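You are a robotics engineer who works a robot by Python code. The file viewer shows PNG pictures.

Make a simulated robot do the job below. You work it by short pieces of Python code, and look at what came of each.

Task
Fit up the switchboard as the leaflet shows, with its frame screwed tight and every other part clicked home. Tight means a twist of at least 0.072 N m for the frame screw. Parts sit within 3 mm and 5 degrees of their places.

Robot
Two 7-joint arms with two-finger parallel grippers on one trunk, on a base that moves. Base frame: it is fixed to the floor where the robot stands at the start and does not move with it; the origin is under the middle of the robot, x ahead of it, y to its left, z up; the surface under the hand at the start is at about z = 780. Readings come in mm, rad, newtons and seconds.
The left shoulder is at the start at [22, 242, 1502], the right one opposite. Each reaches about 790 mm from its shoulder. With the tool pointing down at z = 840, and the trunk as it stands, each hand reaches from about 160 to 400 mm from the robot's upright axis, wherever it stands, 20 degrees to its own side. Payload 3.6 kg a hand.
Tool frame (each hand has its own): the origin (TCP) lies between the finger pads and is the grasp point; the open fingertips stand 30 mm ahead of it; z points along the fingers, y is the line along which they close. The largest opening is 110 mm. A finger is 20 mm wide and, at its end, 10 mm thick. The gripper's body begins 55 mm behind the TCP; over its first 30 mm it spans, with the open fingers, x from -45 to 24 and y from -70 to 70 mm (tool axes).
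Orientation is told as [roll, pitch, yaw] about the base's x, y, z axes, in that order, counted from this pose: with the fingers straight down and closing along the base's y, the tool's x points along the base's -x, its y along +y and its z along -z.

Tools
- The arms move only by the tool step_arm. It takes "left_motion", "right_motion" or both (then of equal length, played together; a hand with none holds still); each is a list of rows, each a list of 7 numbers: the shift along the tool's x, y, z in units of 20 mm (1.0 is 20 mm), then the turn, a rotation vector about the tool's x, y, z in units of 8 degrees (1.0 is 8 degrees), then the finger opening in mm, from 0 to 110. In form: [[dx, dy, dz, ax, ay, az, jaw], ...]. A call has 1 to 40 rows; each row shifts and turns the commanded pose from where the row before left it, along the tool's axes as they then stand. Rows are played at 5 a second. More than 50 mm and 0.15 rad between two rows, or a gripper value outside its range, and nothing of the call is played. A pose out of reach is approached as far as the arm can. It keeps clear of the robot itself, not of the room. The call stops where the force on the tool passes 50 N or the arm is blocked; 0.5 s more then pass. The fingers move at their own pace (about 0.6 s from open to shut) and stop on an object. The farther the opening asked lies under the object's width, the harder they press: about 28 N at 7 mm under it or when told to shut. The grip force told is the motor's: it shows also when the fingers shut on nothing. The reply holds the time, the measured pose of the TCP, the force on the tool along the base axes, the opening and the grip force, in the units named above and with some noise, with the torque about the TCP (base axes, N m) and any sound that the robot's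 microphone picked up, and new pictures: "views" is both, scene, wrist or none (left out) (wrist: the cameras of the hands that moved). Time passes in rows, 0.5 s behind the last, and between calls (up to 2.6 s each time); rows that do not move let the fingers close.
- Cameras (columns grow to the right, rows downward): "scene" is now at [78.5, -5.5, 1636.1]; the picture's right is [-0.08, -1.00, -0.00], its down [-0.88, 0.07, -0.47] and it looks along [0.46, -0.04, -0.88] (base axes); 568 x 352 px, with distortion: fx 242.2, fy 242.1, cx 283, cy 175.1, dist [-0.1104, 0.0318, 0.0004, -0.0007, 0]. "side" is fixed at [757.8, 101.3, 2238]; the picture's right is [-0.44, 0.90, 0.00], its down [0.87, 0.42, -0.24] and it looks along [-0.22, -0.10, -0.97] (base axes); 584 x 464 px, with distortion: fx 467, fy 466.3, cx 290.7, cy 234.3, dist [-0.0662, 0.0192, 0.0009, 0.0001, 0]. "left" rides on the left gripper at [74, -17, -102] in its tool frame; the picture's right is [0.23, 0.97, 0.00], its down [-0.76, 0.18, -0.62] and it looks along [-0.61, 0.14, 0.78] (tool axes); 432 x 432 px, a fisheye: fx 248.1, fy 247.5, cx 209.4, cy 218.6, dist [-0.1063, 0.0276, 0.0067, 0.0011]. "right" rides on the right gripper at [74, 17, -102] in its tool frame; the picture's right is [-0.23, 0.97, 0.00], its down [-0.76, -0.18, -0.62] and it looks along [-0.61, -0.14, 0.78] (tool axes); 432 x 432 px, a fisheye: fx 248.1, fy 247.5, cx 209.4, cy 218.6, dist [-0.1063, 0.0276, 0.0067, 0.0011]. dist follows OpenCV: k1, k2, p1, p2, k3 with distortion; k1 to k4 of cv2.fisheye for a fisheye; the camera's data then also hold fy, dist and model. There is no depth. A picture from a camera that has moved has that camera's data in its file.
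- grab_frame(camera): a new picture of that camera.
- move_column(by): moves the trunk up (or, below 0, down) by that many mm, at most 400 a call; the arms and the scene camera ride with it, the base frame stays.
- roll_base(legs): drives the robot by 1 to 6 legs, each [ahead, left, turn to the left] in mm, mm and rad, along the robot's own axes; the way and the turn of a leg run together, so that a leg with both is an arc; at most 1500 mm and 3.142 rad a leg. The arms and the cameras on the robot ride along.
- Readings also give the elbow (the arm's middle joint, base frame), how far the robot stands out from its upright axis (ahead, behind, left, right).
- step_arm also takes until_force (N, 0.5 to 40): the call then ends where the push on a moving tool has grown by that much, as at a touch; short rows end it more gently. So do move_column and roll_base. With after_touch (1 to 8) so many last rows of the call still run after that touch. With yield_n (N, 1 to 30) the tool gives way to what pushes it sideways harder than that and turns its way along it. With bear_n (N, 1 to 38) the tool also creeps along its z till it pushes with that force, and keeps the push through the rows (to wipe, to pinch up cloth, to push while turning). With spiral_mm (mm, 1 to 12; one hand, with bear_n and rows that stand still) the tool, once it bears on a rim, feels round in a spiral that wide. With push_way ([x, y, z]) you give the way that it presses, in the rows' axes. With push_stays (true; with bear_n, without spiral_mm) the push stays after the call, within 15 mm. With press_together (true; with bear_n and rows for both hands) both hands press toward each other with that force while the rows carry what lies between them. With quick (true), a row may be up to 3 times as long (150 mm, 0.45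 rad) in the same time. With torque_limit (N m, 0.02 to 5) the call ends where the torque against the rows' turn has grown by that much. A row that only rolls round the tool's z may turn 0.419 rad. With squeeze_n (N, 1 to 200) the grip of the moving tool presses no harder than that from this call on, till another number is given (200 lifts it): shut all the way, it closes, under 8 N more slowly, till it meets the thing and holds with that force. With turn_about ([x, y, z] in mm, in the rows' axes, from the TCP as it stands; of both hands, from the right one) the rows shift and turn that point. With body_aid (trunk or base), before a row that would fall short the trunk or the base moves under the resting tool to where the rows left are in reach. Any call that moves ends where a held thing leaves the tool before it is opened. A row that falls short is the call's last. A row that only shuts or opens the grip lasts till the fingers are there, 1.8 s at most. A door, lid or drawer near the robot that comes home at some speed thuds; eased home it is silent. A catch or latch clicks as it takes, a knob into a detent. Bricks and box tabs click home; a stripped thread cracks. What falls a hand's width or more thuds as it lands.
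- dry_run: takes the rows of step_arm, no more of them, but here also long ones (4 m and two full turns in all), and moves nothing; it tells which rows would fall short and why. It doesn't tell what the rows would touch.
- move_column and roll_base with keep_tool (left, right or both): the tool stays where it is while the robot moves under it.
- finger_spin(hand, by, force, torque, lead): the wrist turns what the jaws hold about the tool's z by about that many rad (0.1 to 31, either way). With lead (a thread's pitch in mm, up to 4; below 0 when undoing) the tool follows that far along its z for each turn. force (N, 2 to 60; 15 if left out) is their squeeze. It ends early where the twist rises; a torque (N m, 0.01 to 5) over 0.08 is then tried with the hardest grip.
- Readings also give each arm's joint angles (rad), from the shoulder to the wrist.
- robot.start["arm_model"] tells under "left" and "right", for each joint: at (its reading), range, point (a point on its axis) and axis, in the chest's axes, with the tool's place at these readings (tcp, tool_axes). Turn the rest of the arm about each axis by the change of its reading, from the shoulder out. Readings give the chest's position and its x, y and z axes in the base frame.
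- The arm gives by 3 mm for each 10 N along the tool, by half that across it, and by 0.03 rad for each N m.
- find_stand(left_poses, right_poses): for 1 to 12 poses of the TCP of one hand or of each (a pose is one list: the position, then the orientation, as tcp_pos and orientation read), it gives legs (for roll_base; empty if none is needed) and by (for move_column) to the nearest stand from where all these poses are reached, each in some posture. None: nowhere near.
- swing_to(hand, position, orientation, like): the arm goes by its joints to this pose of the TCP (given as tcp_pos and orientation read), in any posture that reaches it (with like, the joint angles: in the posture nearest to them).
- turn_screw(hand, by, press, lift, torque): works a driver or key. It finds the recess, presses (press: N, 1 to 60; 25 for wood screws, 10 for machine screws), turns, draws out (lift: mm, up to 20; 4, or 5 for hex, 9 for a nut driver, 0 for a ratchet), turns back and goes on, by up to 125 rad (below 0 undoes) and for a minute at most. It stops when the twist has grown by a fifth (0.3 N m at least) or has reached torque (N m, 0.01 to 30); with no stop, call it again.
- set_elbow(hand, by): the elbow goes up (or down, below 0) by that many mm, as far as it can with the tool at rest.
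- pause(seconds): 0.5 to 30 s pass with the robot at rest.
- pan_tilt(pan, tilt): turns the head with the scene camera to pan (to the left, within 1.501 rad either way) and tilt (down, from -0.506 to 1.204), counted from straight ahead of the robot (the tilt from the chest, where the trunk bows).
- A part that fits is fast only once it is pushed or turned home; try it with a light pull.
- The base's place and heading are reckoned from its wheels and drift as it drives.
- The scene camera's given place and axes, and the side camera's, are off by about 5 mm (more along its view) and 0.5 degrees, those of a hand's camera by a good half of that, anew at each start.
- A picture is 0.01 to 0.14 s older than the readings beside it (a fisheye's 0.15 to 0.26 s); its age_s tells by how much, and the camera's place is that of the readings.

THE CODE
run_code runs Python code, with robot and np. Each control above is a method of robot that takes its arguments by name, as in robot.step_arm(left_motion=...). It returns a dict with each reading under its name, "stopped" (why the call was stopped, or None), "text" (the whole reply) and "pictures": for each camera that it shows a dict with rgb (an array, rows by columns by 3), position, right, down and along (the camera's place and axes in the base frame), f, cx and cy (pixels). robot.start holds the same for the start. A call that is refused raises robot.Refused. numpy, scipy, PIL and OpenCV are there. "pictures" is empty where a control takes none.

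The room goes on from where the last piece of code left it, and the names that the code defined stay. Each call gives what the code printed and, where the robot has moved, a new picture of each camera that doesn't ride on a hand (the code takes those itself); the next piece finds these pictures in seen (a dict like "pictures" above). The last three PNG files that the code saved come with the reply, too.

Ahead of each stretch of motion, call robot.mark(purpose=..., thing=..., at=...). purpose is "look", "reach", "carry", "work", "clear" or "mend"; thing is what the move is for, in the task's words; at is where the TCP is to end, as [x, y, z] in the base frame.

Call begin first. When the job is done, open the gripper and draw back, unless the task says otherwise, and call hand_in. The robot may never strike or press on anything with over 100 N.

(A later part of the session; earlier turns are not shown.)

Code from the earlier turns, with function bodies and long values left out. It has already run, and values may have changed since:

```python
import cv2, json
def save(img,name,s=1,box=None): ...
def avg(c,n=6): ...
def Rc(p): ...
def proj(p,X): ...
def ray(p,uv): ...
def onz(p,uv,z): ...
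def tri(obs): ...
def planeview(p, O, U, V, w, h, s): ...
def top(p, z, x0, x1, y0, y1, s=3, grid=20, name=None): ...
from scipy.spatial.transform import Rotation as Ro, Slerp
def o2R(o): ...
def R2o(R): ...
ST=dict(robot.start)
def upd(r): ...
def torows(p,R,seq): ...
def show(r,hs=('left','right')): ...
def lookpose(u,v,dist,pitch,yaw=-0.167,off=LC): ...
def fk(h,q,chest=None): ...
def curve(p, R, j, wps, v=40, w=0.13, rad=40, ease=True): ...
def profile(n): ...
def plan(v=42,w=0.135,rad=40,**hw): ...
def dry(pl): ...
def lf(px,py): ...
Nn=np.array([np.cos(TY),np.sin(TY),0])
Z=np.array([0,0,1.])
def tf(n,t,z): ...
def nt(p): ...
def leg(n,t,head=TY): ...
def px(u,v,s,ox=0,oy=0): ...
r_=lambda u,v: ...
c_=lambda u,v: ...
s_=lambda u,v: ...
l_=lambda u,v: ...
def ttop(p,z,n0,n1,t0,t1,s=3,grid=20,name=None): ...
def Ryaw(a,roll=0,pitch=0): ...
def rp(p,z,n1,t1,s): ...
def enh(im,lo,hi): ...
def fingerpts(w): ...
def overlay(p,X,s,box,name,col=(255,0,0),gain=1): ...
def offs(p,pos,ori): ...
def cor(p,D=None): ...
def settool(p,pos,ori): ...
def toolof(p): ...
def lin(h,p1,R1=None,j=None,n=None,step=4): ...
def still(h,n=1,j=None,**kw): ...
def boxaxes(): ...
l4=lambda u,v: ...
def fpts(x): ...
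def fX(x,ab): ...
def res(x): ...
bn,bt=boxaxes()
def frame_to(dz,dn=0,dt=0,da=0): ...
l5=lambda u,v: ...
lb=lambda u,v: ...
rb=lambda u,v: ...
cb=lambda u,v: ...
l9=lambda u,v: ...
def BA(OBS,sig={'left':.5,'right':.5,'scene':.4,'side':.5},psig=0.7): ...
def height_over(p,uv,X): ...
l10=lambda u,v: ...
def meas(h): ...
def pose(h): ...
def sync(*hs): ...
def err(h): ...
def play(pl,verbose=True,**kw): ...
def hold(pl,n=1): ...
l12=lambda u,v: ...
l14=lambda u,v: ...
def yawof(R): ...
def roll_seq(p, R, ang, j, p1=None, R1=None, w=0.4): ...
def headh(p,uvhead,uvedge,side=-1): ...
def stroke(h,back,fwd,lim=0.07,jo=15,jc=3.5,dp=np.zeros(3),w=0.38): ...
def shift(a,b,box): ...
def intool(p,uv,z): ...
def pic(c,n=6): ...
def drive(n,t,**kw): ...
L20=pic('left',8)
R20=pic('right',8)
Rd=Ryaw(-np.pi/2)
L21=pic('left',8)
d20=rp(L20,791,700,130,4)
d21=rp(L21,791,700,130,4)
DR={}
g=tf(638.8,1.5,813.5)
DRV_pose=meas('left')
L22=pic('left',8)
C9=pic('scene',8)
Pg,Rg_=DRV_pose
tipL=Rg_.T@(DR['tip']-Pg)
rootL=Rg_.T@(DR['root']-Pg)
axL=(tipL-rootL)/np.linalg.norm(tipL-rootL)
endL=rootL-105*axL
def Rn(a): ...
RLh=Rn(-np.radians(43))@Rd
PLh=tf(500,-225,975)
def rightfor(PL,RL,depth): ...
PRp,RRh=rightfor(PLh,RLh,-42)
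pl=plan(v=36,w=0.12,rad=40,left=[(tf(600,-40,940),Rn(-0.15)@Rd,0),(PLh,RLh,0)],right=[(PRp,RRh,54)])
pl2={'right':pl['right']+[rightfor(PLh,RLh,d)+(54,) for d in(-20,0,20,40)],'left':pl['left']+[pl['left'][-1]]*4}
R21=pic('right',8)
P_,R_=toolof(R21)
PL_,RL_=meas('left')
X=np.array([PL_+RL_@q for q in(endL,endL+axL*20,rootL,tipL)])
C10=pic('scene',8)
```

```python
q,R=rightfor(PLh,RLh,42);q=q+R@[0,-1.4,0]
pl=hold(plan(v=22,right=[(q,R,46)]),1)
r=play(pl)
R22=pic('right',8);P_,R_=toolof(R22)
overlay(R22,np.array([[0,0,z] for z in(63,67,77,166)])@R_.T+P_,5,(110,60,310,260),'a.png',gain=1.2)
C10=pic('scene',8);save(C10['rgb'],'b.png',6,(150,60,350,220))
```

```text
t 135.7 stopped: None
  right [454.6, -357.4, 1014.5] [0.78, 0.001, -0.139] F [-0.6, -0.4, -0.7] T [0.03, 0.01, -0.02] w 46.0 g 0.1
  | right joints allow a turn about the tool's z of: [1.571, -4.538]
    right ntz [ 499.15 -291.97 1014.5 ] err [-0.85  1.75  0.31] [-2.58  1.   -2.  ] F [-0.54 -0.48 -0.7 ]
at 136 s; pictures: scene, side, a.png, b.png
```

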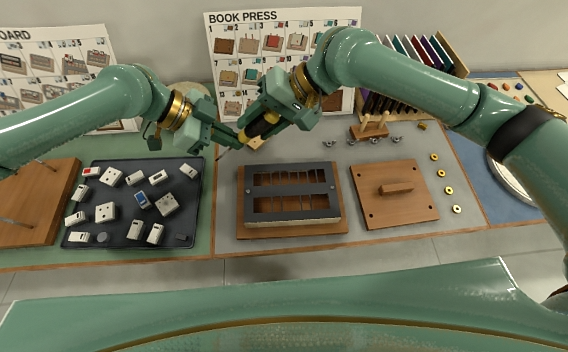

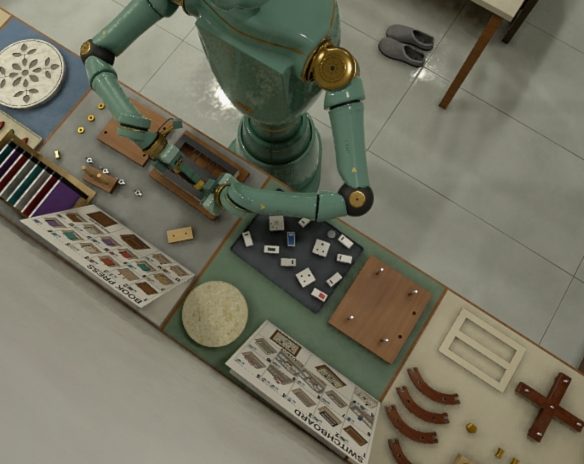

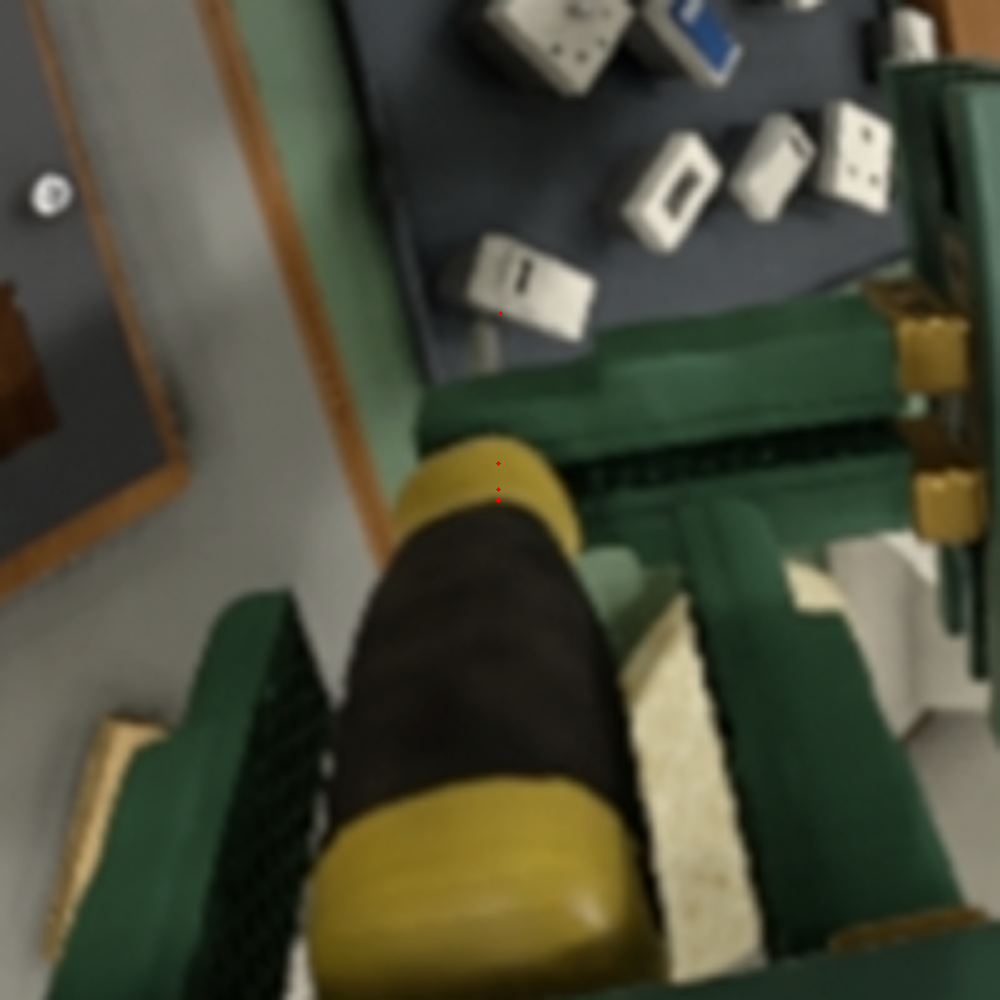

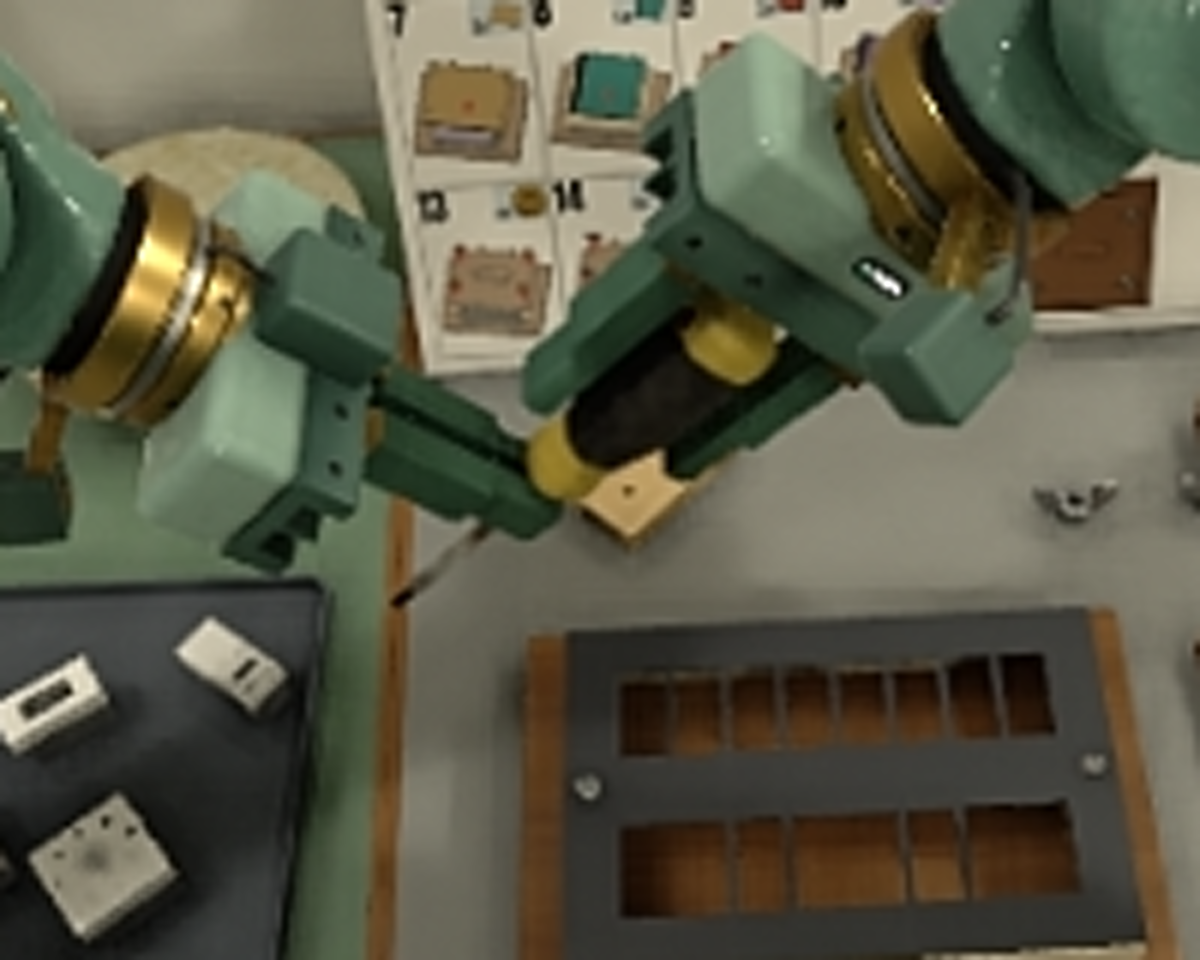

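```python
p,R=pose('right');q=p+R@[0,-1.1,0]
r=play({'right':[(q,R,46),(q,R,0),(q,R,0)]})
print(ST['left_ft_force'],ST['left_wrist_torque'])
assert 26<ST['right_grip_width']<36
HO=(q,R)
p,R=pose('left')
r=play({'left':[(p,R,24),(p,R,24)]})
PLw=tf(450,-175,903)
pl=plan(v=30,rad=20,left=[(p-R[:,2]*50,R,30),(PLw,R,60)])
R23=pic('right',8);P_,R_=toolof(R23)
overlay(R23,np.array([[0,0,z] for z in(63,67,77,166)])@R_.T+P_,5,(110,60,310,260),'a.png',gain=1.2)
```

```text
t 136.6 stopped: None
  right [453.7, -359.2, 1013.4] [0.781, 0.001, -0.137] F [-1.5, -0.1, 1.8] T [0.05, 0.03, 0.04] w 28.8 g 28.1
  | right joints allow a turn about the tool's z of: [1.571, -4.538]
    right ntz [ 498.51 -293.87 1013.4 ] err [-1.49  0.62 -0.01] [-1.58  1.    0.  ] F [-1.47 -0.3   1.8 ]
[1.2, -0.4, -1.1] [0.05, -0.03, 0.03]
t 137.4 stopped: None
  left [464.2, -292.7, 974.8] [-0.007, -0.752, -1.706] F [0.6, 0.6, -0.1] T [0.01, -0.02, -0.01] w 24.2 g 0.0
  | left joints allow a turn about the tool's z of: [2.793, -4.189]
    left ntz [ 499.83 -226.56  974.8 ] err [-0.17 -1.56 -0.2 ] [-1.51  5.11 -2.98] F [ 0.51  0.68 -0.1 ]
at 137 s; pictures: scene, side, a.png
```

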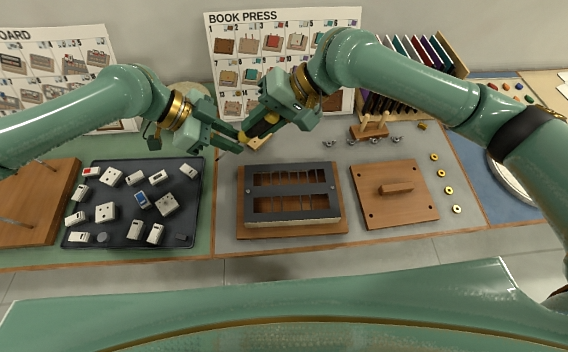

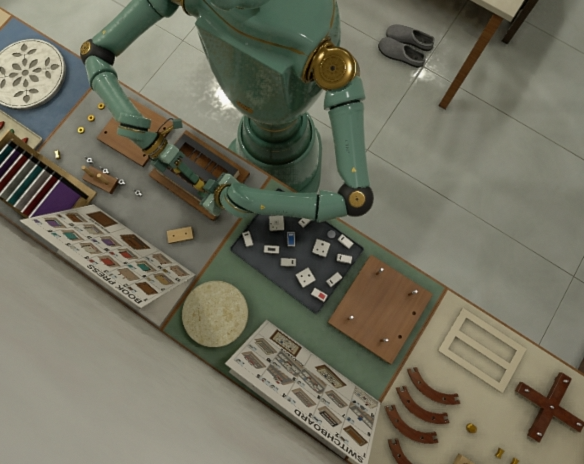

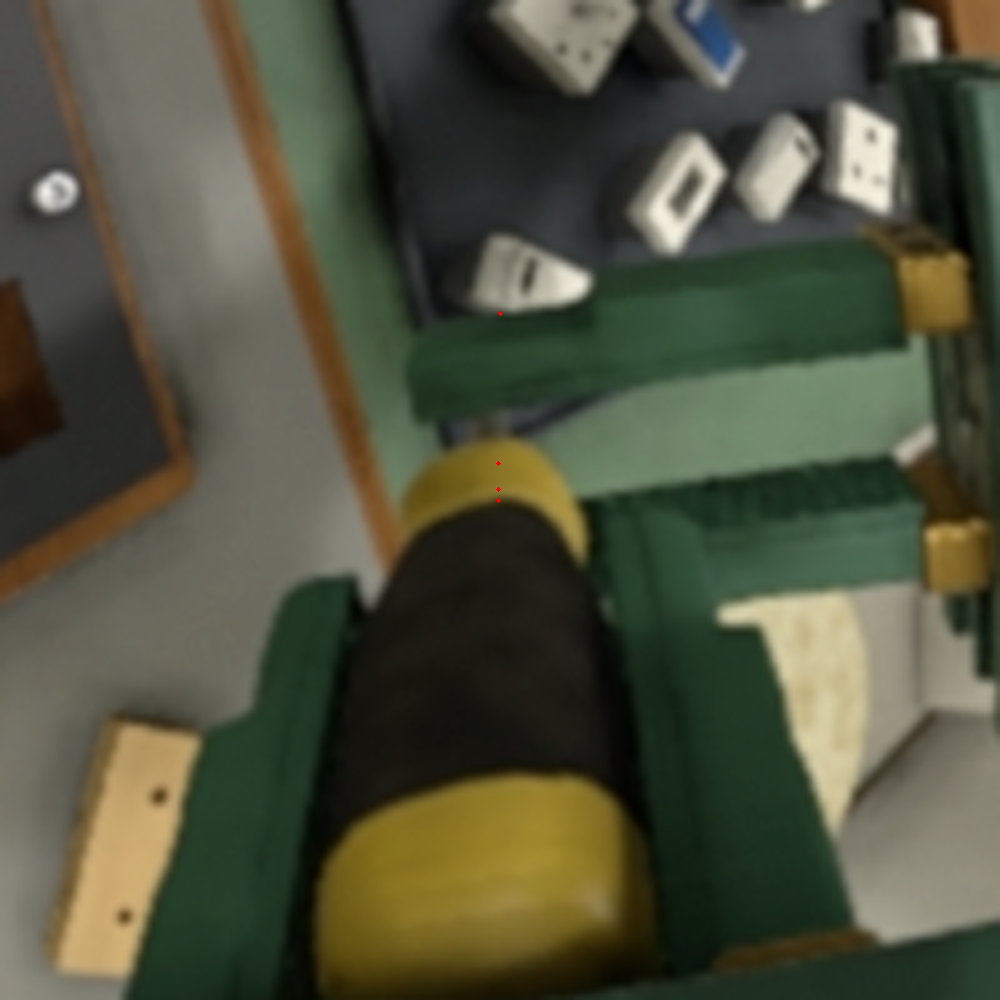

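```python
print(nt(onz(R23,px(56,191,5,110,60),848.5)),nt(onz(R22,px(51,195,5,110,60),848.5)),nt(onz(R21,px(146,45,5,110,80),848.5)),nt(onz(R20,px(700,545,2.5),845)))
print(nt(onz(C10,px(588,788,6,150,60),848.5)),nt(onz(C10,px(1094,764,6,150,60),845)))
p,R=pose('left');pr,Rr=pose('right')
pl=plan(v=30,w=0.11,rad=25,left=[(p-R[:,2]*45,R,30),(tf(465,-150,945),R,50),(PLw,R,64)],right=[(pr+tf(-10,5,22),Rn(0.55)@Ryaw(0),0),(tf(438.3,-247.2,1032),Ryaw(0),0)])
hold(pl,2);print(len(pl['left']),dry(pl))
for a,b in zip(pl['left'],pl['right']):
    T=b[0]+b[1][:,2]*166;print(nt(T),nt(a[0]+a[1][:,2]*30), min(np.linalg.norm(np.cross(a[0]+a[1][:,2]*zz-b[0],b[1][:,2])) for zz in(30,0,-55)).round())
```

```text
[[ 438.32 -247.54  848.5 ]] [[ 439.22 -246.24  848.5 ]] [[ 438.51 -246.91  848.5 ]] [[ 435.17 -452.78  845.  ]]
[[ 437.36 -248.37  848.5 ]] [[ 433.04 -448.75  845.  ]]
12 every row is in reach
[ 498.66 -180.49  895.06] [ 500.   -240.98  957.87] 2.0
[ 495.42 -188.34  894.  ] [ 500.   -230.08  969.55] 15.0
[ 490.44 -198.5   892.17] [ 496.44 -212.54  977.13] 35.0
[ 483.34 -207.24  887.5 ] [ 487.88 -199.42  964.18] 43.0
[ 474.31 -214.61  880.41] [ 479.32 -188.59  948.8 ] 50.0
[ 465.13 -222.41  874.49] [ 470.67 -178.84  932.83] 58.0
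[ 455.95 -230.65  870.08] [ 462.2  -177.76  914.32] 61.0
[ 446.77 -239.19  867.23] [ 455.6  -186.13  896.73] 56.0
[ 440.77 -244.86  866.22] [ 451.63 -192.74  885.63] 54.0
[ 438.3 -247.2  866. ] [ 450.   -195.46  881.06] 53.0
[ 438.3 -247.2  866. ] [ 450.   -195.46  881.06] 53.0
[ 438.3 -247.2  866. ] [ 450.   -195.46  881.06] 53.0
at 137 s; pictures: scene, side
```

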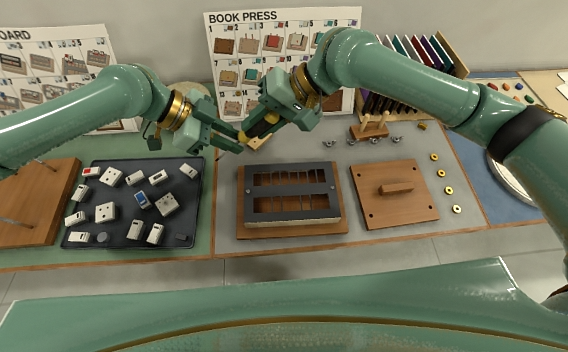

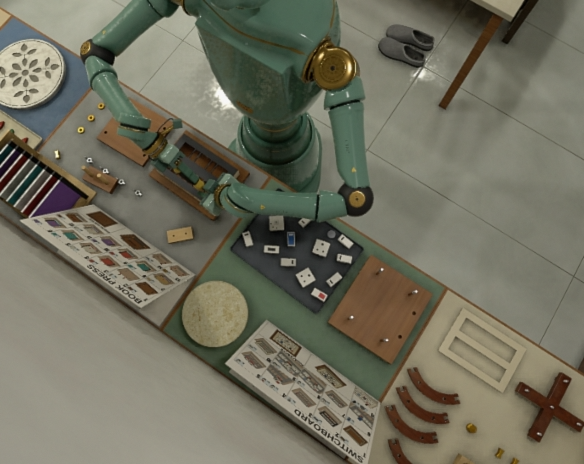

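```python
robot.mark(purpose='reach',thing='frame screw',at=tf(438.3,-247.2,1021).tolist())
r=play(pl);print(ST['right_joint angles'],ST['right_elbow'])
R24=pic('right',10);L23=pic('left',10);P_,R_=toolof(R24)
X=np.r_[np.array([[0,0,z] for z in(166,120)])@R_.T+P_,[tf(438.3,-247.2,848.5)]]
overlay(R24,X,10,(165,85,255,175),'a.png',gain=1.5);overlay(L23,X,8,(150,90,290,230),'b.png',gain=1.3)
```

```text
t 140.3 stopped: None
  left [420.7, -236.4, 902.9] [0.0, -0.753, -1.707] F [0.0, -0.3, -0.2] T [0.0, -0.02, 0.03] w 64.3 g 0.1
  right [399.7, -304.6, 1031.4] [-0.002, -0.002, -0.136] F [0.8, -0.4, 0.0] T [-0.01, -0.01, 0.02] w 28.8 g 27.9
  | left joints allow a turn about the tool's z of: [2.443, -3.665] | right joints allow a turn about the tool's z of: [1.571, -5.76]
    left ntz [ 449.04 -176.73  902.9 ] err [-0.96 -1.73 -0.1 ] [-2.51 -0.    0.8 ] F [ 0.04 -0.3  -0.2 ]
    right ntz [ 437.55 -247.16 1031.4 ] err [-0.75  0.04 -0.6 ] [-2. -2.  1.] F [ 0.85 -0.29  0.  ]
[1.717, 0.072, -1.646, 1.756, 2.159, -1.803, 2.246] [363.1, -590.7, 1242.0]
at 140 s; pictures: scene, side, a.png, b.png
```

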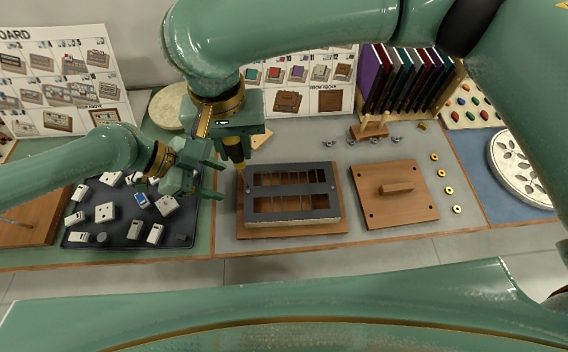

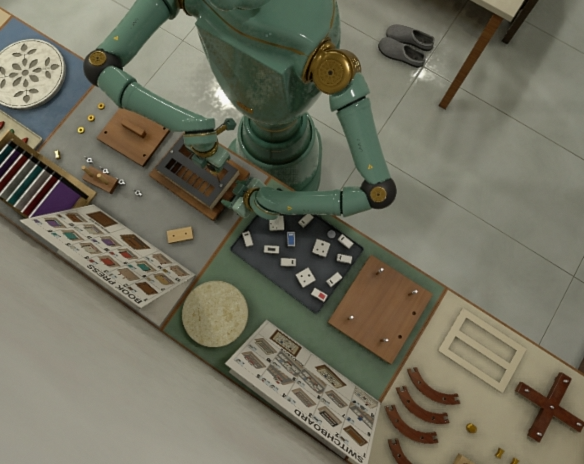

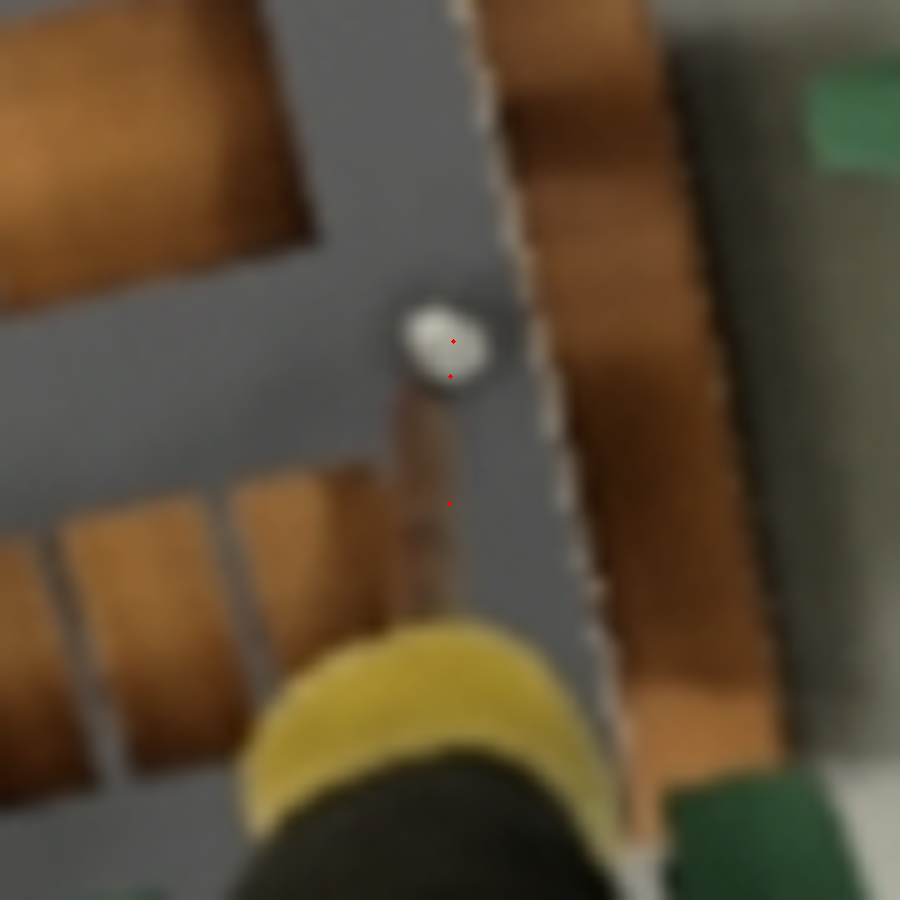

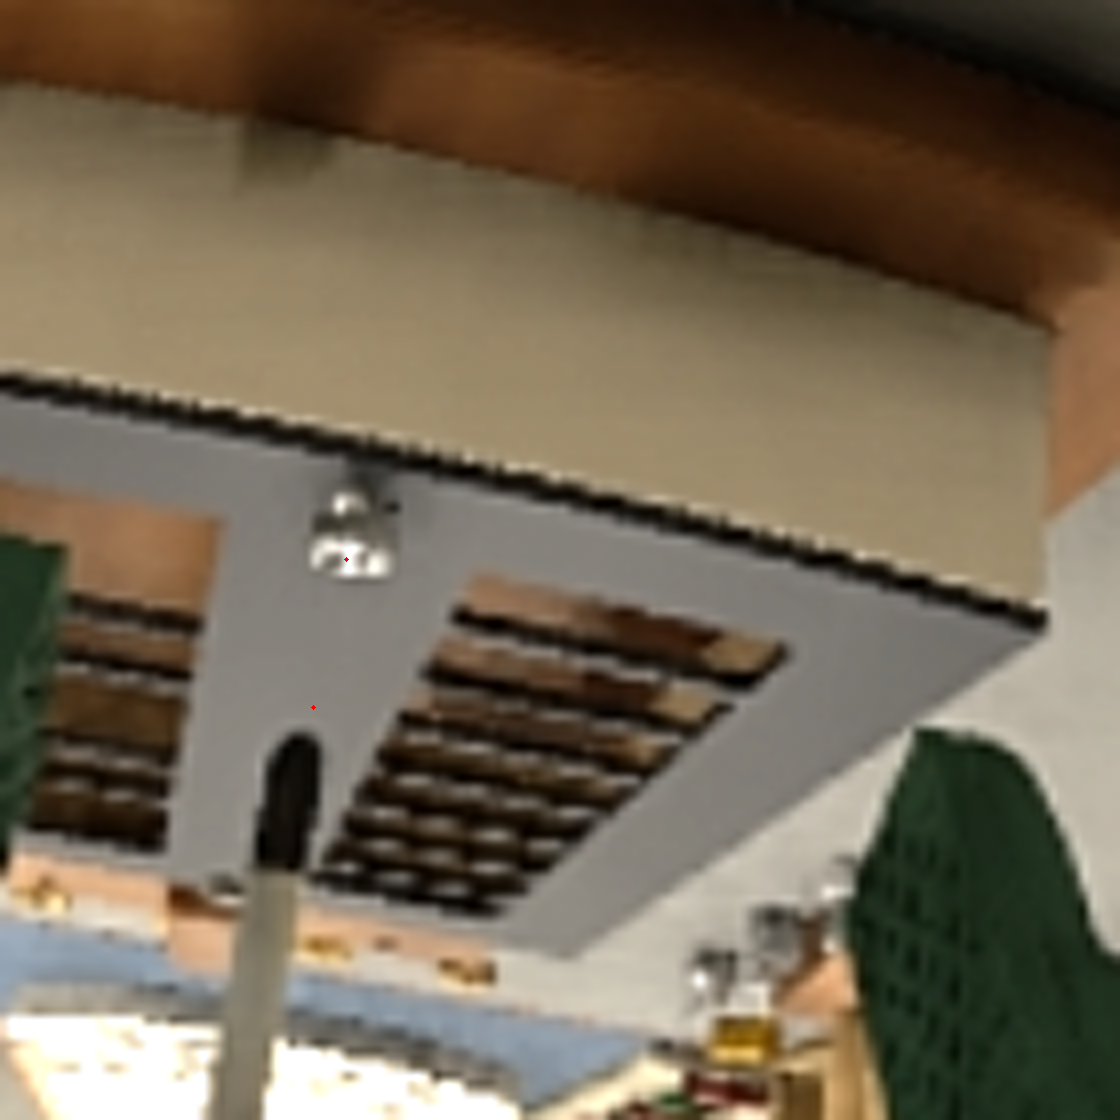

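```python
rr=lambda u,v:(R24,px(u,v,10,165,85));l2=lambda u,v:(L23,px(u,v,8,150,90))
Hs,e=tri([rr(448,348),l2(350,560)]);print(nt(Hs),e)
# tip: left ray meets the plane of the shaft seen by the right camera
d1=ray(R24,rr(428,400)[1])[0];d2=ray(R24,rr(425,600)[1])[0];nn=np.cross(d1,d2)
def hit(uv):
    d=ray(L23,l2(*uv)[1])[0];c=L23['position'];return c+d*((R24['position']-c)@nn)/(d@nn)
T=hit((303,731));T2=hit((240,1100));print(nt(T),(T-P_)@R_,(T2-P_)@R_)
tipR=(T-P_)@R_
d=Hs+Z*5.5-T;print(nt(d))
p,R=pose('right')
r=play(hold(plan(v=8,right=[(p+d,R,0)]),2))
R25=pic('right',10);L24=pic('left',10);P_,R_=toolof(R25)
X=np.array([P_+R_@tipR,Hs])
overlay(R25,X,10,(165,85,255,175),'a.png',gain=1.5);overlay(L24,X,14,(165,135,225,205),'b.png',gain=1.2)
```

```text
[ 438.94 -248.01  848.29] [0.1623579075220693, 0.16235790752221205]
[ 437.46 -249.8   867.46] [  0.42  -2.31 163.95] [ -0.08  -2.21 125.11]
[  1.48   1.79 -13.67]
t 141.7 stopped: None
  right [400.0, -301.2, 1018.5] [-0.002, -0.004, -0.136] F [0.1, 0.3, 0.0] T [0.0, -0.01, 0.0] w 29.2 g 28.3
  | right joints allow a turn about the tool's z of: [1.571, -5.76]
    right ntz [ 437.39 -243.75 1018.5 ] err [-2.4   1.66  0.17] [-2. -4.  1.] F [0.06 0.31 0.  ]
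at 142 s; pictures: scene, side, a.png, b.png
```

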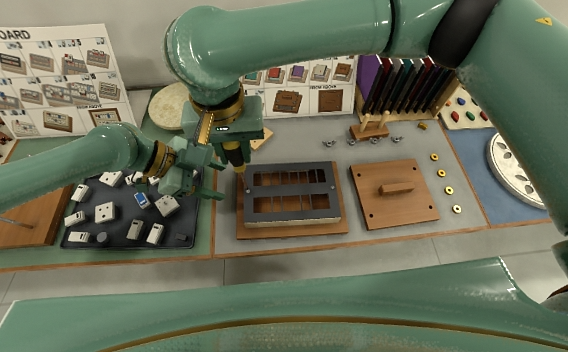

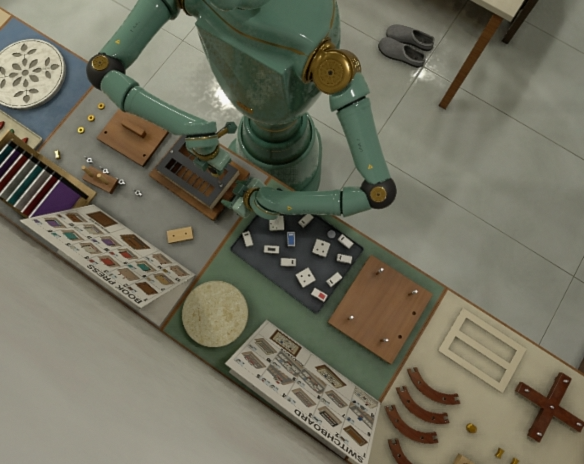

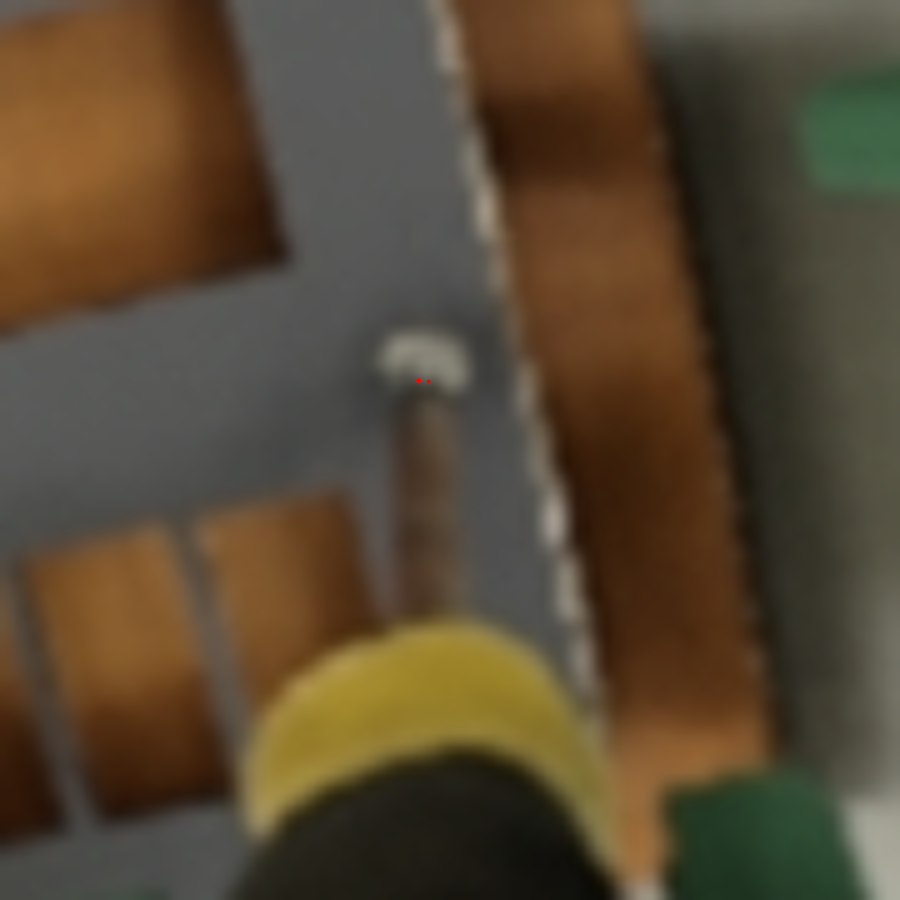

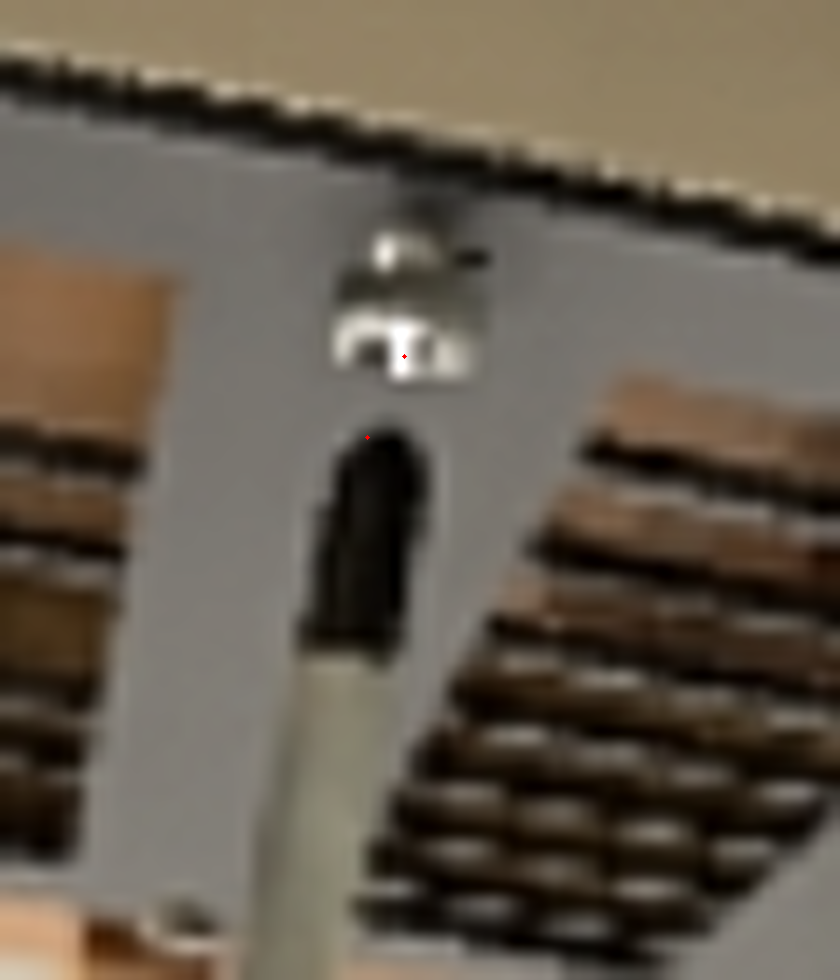

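```python
robot.mark(purpose='work',thing='frame screw',at=tf(438.9,-246,1005).tolist())
r=upd(robot.turn_screw(hand='right',by=80,press=10,lift=4,torque=0.11));print(r['text']);sync('right')
L24=pic('left',10);save(enh(L24['rgb'],0,210),'b.png',14,(165,135,225,205))
```

```text
time_s: 200.6
left_tcp_pos: [420.6, -236.5, 902.9]
left_orientation: [0.0, -0.75, -1.707]
left_ft_force: [0.2, 0.4, -0.7]
left_wrist_torque: [-0.01, -0.02, -0.03]
left_grip_width: 64.3
left_grip_force: 0.0
left_joint angles: [0.969, 0.963, -1.353, 1.991, 1.817, -0.922, -0.553]
left_elbow: [305.0, 141.0, 1106.7]
right_tcp_pos: [401.4, -306.3, 1015.8]
right_orientation: [0.006, -0.001, -0.978]
right_ft_force: [-0.4, -0.7, -0.4]
right_wrist_torque: [-0.03, -0.01, 0.0]
right_grip_width: 29.2
right_grip_force: 28.4
right_joint angles: [2.196, -0.112, -2.169, 1.756, 2.358, -1.054, 2.653]
right_elbow: [329.3, -533.4, 1369.6]
trunk travel left (down, up): [-350.0, 413.0]
robot x, y, heading: [26.0, -307.9, -0.141]
stands out: [441.0, 278.0, 551.0, 301.0]
chest position: [65.0, -313.3, 1234.9]
chest axes: [[0.9851, -0.1337, -0.108], [0.1345, 0.9909, -0.0002], [0.107, -0.0144, 0.9942]]
head pan, tilt: [-0.08, 1.086]
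turned: 14.05
at 201 s; pictures: scene, side, b.png
```

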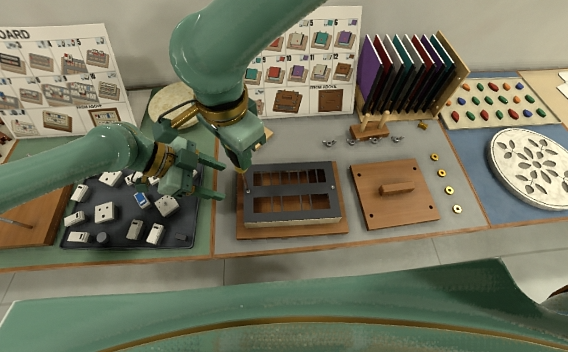

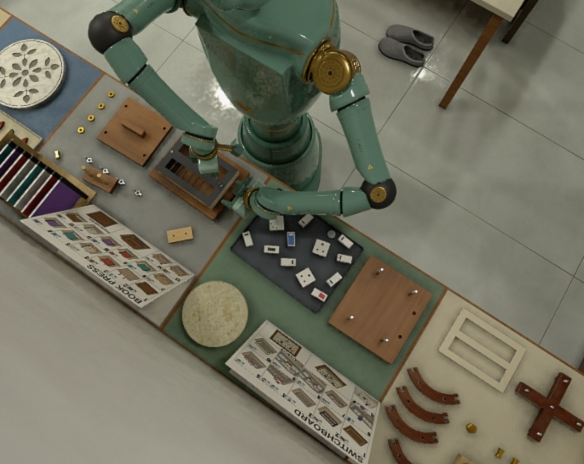

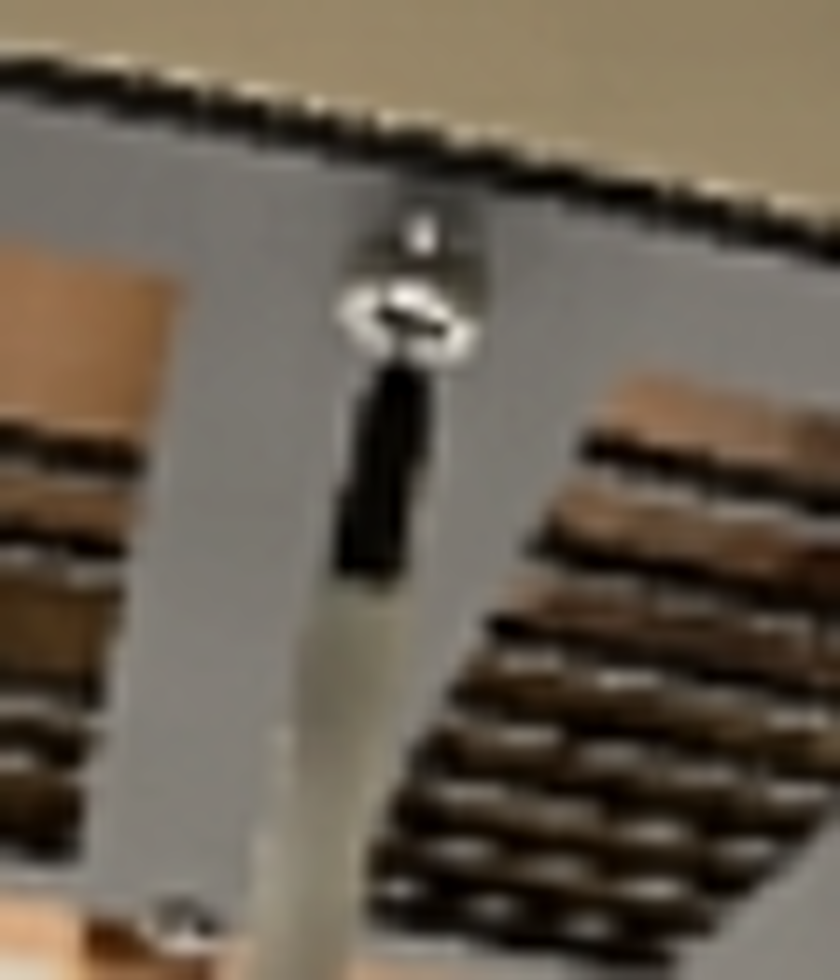

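```python
def screwcall(tq=0.11,by=80):
    r=upd(robot.turn_screw(hand='right',by=by,press=10,lift=4,torque=tq));sync('right');show(r,['right']);print(ST['right_joint angles'],ST['right_elbow']);return r
r=screwcall()
L24=pic('left',10);save(enh(L24['rgb'],0,210),'b.png',14,(165,135,225,205))
```

```text
t 235.0 stopped: the twist has grown
  right [402.0, -303.9, 1008.0] [-0.005, 0.004, 0.884] F [0.5, 0.0, -0.1] T [-0.02, -0.01, -0.01] w 29.2 g 28.0
  | turned: 12.252 | stopped: the twist has grown
[1.885, 0.016, -1.892, 1.735, 2.154, -1.461, 1.063] [359.0, -574.7, 1290.1]
at 235 s; pictures: scene, side, b.png
```

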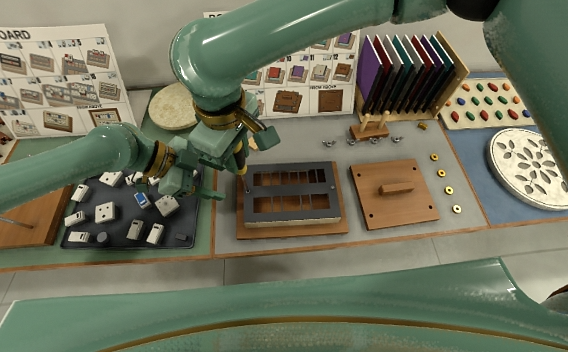

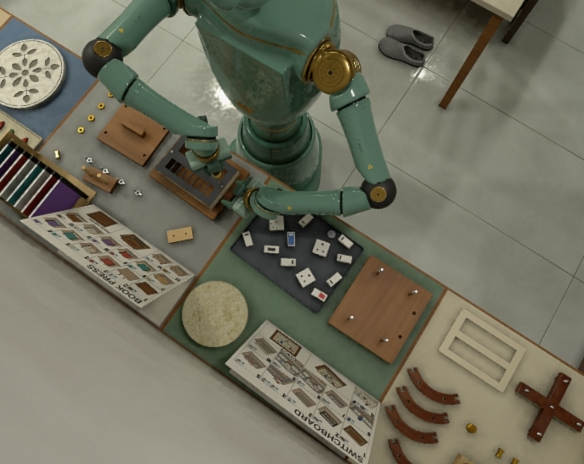

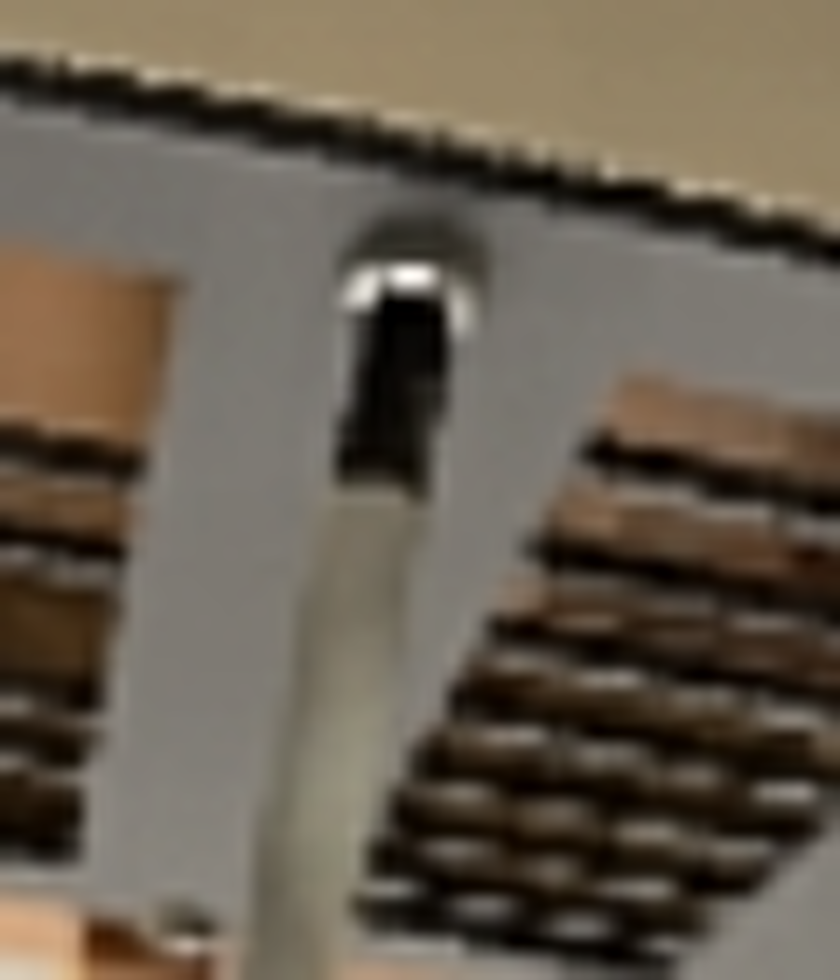

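```python
th=np.linspace(0,2*np.pi,24,endpoint=False)
circ=lambda c,r,z:np.array([[c[0]+r*np.cos(a),c[1]+r*np.sin(a),z] for a in th])
e0=np.array([Hs[0],Hs[1],839.5])+9.4*bt
X=np.r_[circ(Hs,4,839.5),[e0+k*bn for k in np.arange(-16,17,2)],[e0-22.45*bt+k*bn for k in(-14.4,14.4,-18,18)]]
L24=pic('left',16)
a=enh(L24['rgb'],20,170);q=dict(L24);q['rgb']=a
overlay(q,X,22,(172,138,218,172),'a.png')
q=dict(L23);q['rgb']=enh(L23['rgb'],20,170);overlay(q,X,22,(172,138,218,172),'b.png')
```

```text
at 235 s; pictures: a.png, b.png
```

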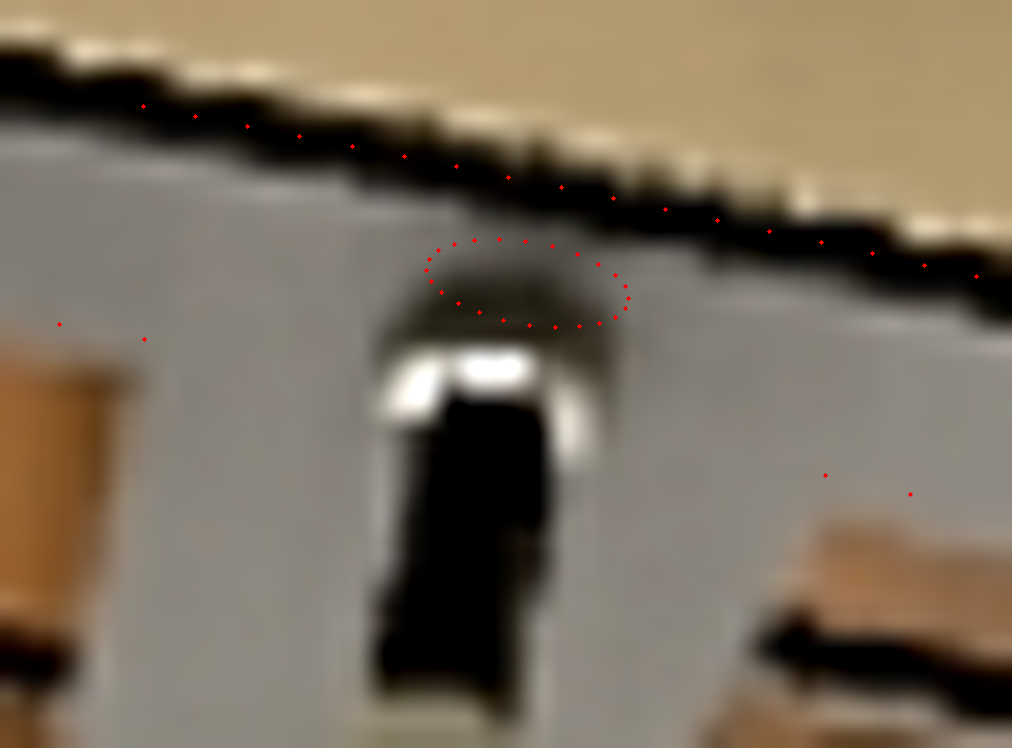

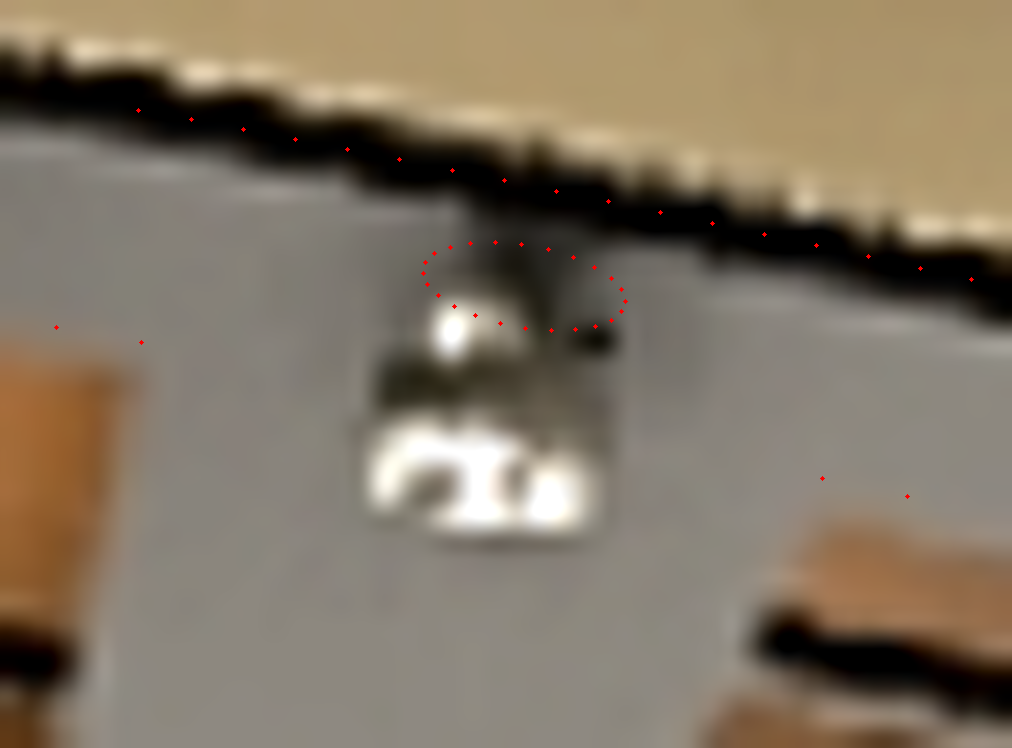

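```python
def proof(target=0.105,step=0.05,maxn=10,press=2.2):
    p,R=pose('right');p=p+R[:,2]*press
    r=play({'right':[(p,R,0)]},verbose=False);print('F',ST['right_ft_force'],'T',ST['right_wrist_torque'])
    for k in range(maxn):
        a=np.array([tipR[0],tipR[1],0]);R2_=R@Ro.from_rotvec([0,0,step]).as_matrix();p=p+R@a-R2_@a;R=R2_
        r=play({'right':[(p,R,0)]},verbose=False);T=[ST['right_wrist_torque'][2]]
        if T[0]>0.06:
            for i in range(2):upd(robot.pause(seconds=0.5));T.append(ST['right_wrist_torque'][2])
        print(k,'F',ST['right_ft_force'],'Tz',T,np.mean(T).round(3),'yaw',ST['right_orientation'][2],'z',ST['right_tcp_pos'][2],[l for l in r['text'].split('\n') if 'crack' in l or 'sound' in l])
        if np.mean(T)>=target:break
proof()
```

```text
F [-0.5, -1.2, 5.8] T [-0.08, 0.07, 0.01]
0 F [-0.7, 0.3, 6.4] Tz [0.06] 0.06 yaw 0.831 z 1007.9 []
1 F [-1.0, -0.6, 6.4] Tz [0.11, 0.04, 0.02] 0.057 yaw 0.782 z 1007.8 []
2 F [-1.1, -0.1, 6.7] Tz [0.09, 0.05, 0.06] 0.067 yaw 0.731 z 1007.8 []
3 F [-0.6, -0.5, 6.6] Tz [0.08, 0.05, 0.03] 0.053 yaw 0.68 z 1007.8 []
4 F [-1.5, -0.9, 6.3] Tz [0.13, 0.01, 0.03] 0.057 yaw 0.631 z 1008.0 []
5 F [0.1, -0.3, 7.1] Tz [0.11, 0.05, 0.02] 0.06 yaw 0.576 z 1007.7 []
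6 F [-0.2, 0.0, 5.6] Tz [0.07, 0.04, 0.06] 0.057 yaw 0.532 z 1006.6 []
7 F [-0.2, -0.2, 6.6] Tz [0.04] 0.04 yaw 0.485 z 1006.3 []
8 F [-1.1, -0.7, 7.3] Tz [0.08, 0.02, 0.05] 0.05 yaw 0.432 z 1006.9 []
9 F [-1.7, -1.3, 7.1] Tz [0.06] 0.06 yaw 0.387 z 1006.9 []
at 249 s; pictures: scene, side
```

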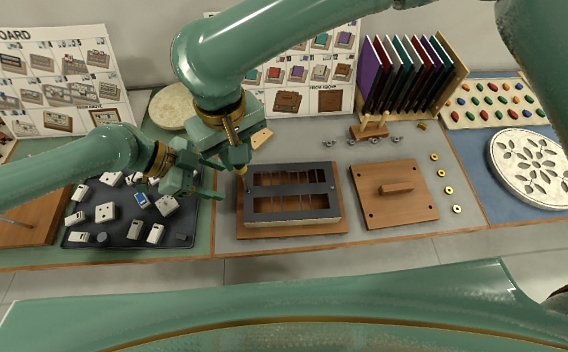

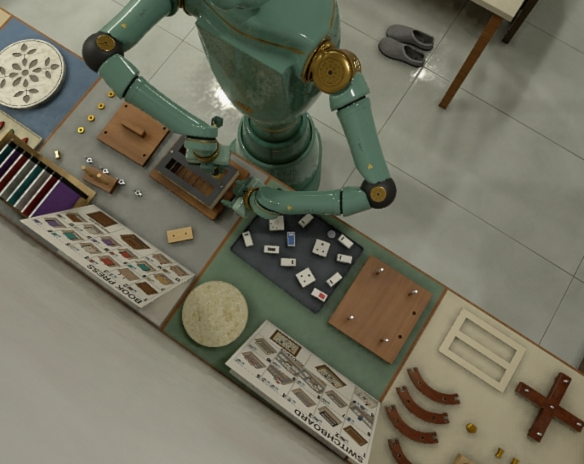

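```python
R26=pic('right',12);L25=pic('left',16)
a=cv2.resize(R25['rgb'][60:260,140:290],None,fx=4,fy=4,interpolation=cv2.INTER_CUBIC);b=cv2.resize(R26['rgb'][60:260,140:290],None,fx=4,fy=4,interpolation=cv2.INTER_CUBIC)
save(enh(np.hstack([a,b]),0,170),'a.png')
f=lambda p:cv2.resize(enh(p['rgb'],20,170)[138:180,180:210],None,fx=20,fy=20,interpolation=cv2.INTER_CUBIC)
save(np.hstack([f(L24),f(L25)]),'b.png')
print(ST['right_grip_width'],ST['right_grip_force'])
```

```text
29.2 28.3
at 249 s; pictures: a.png, b.png
```

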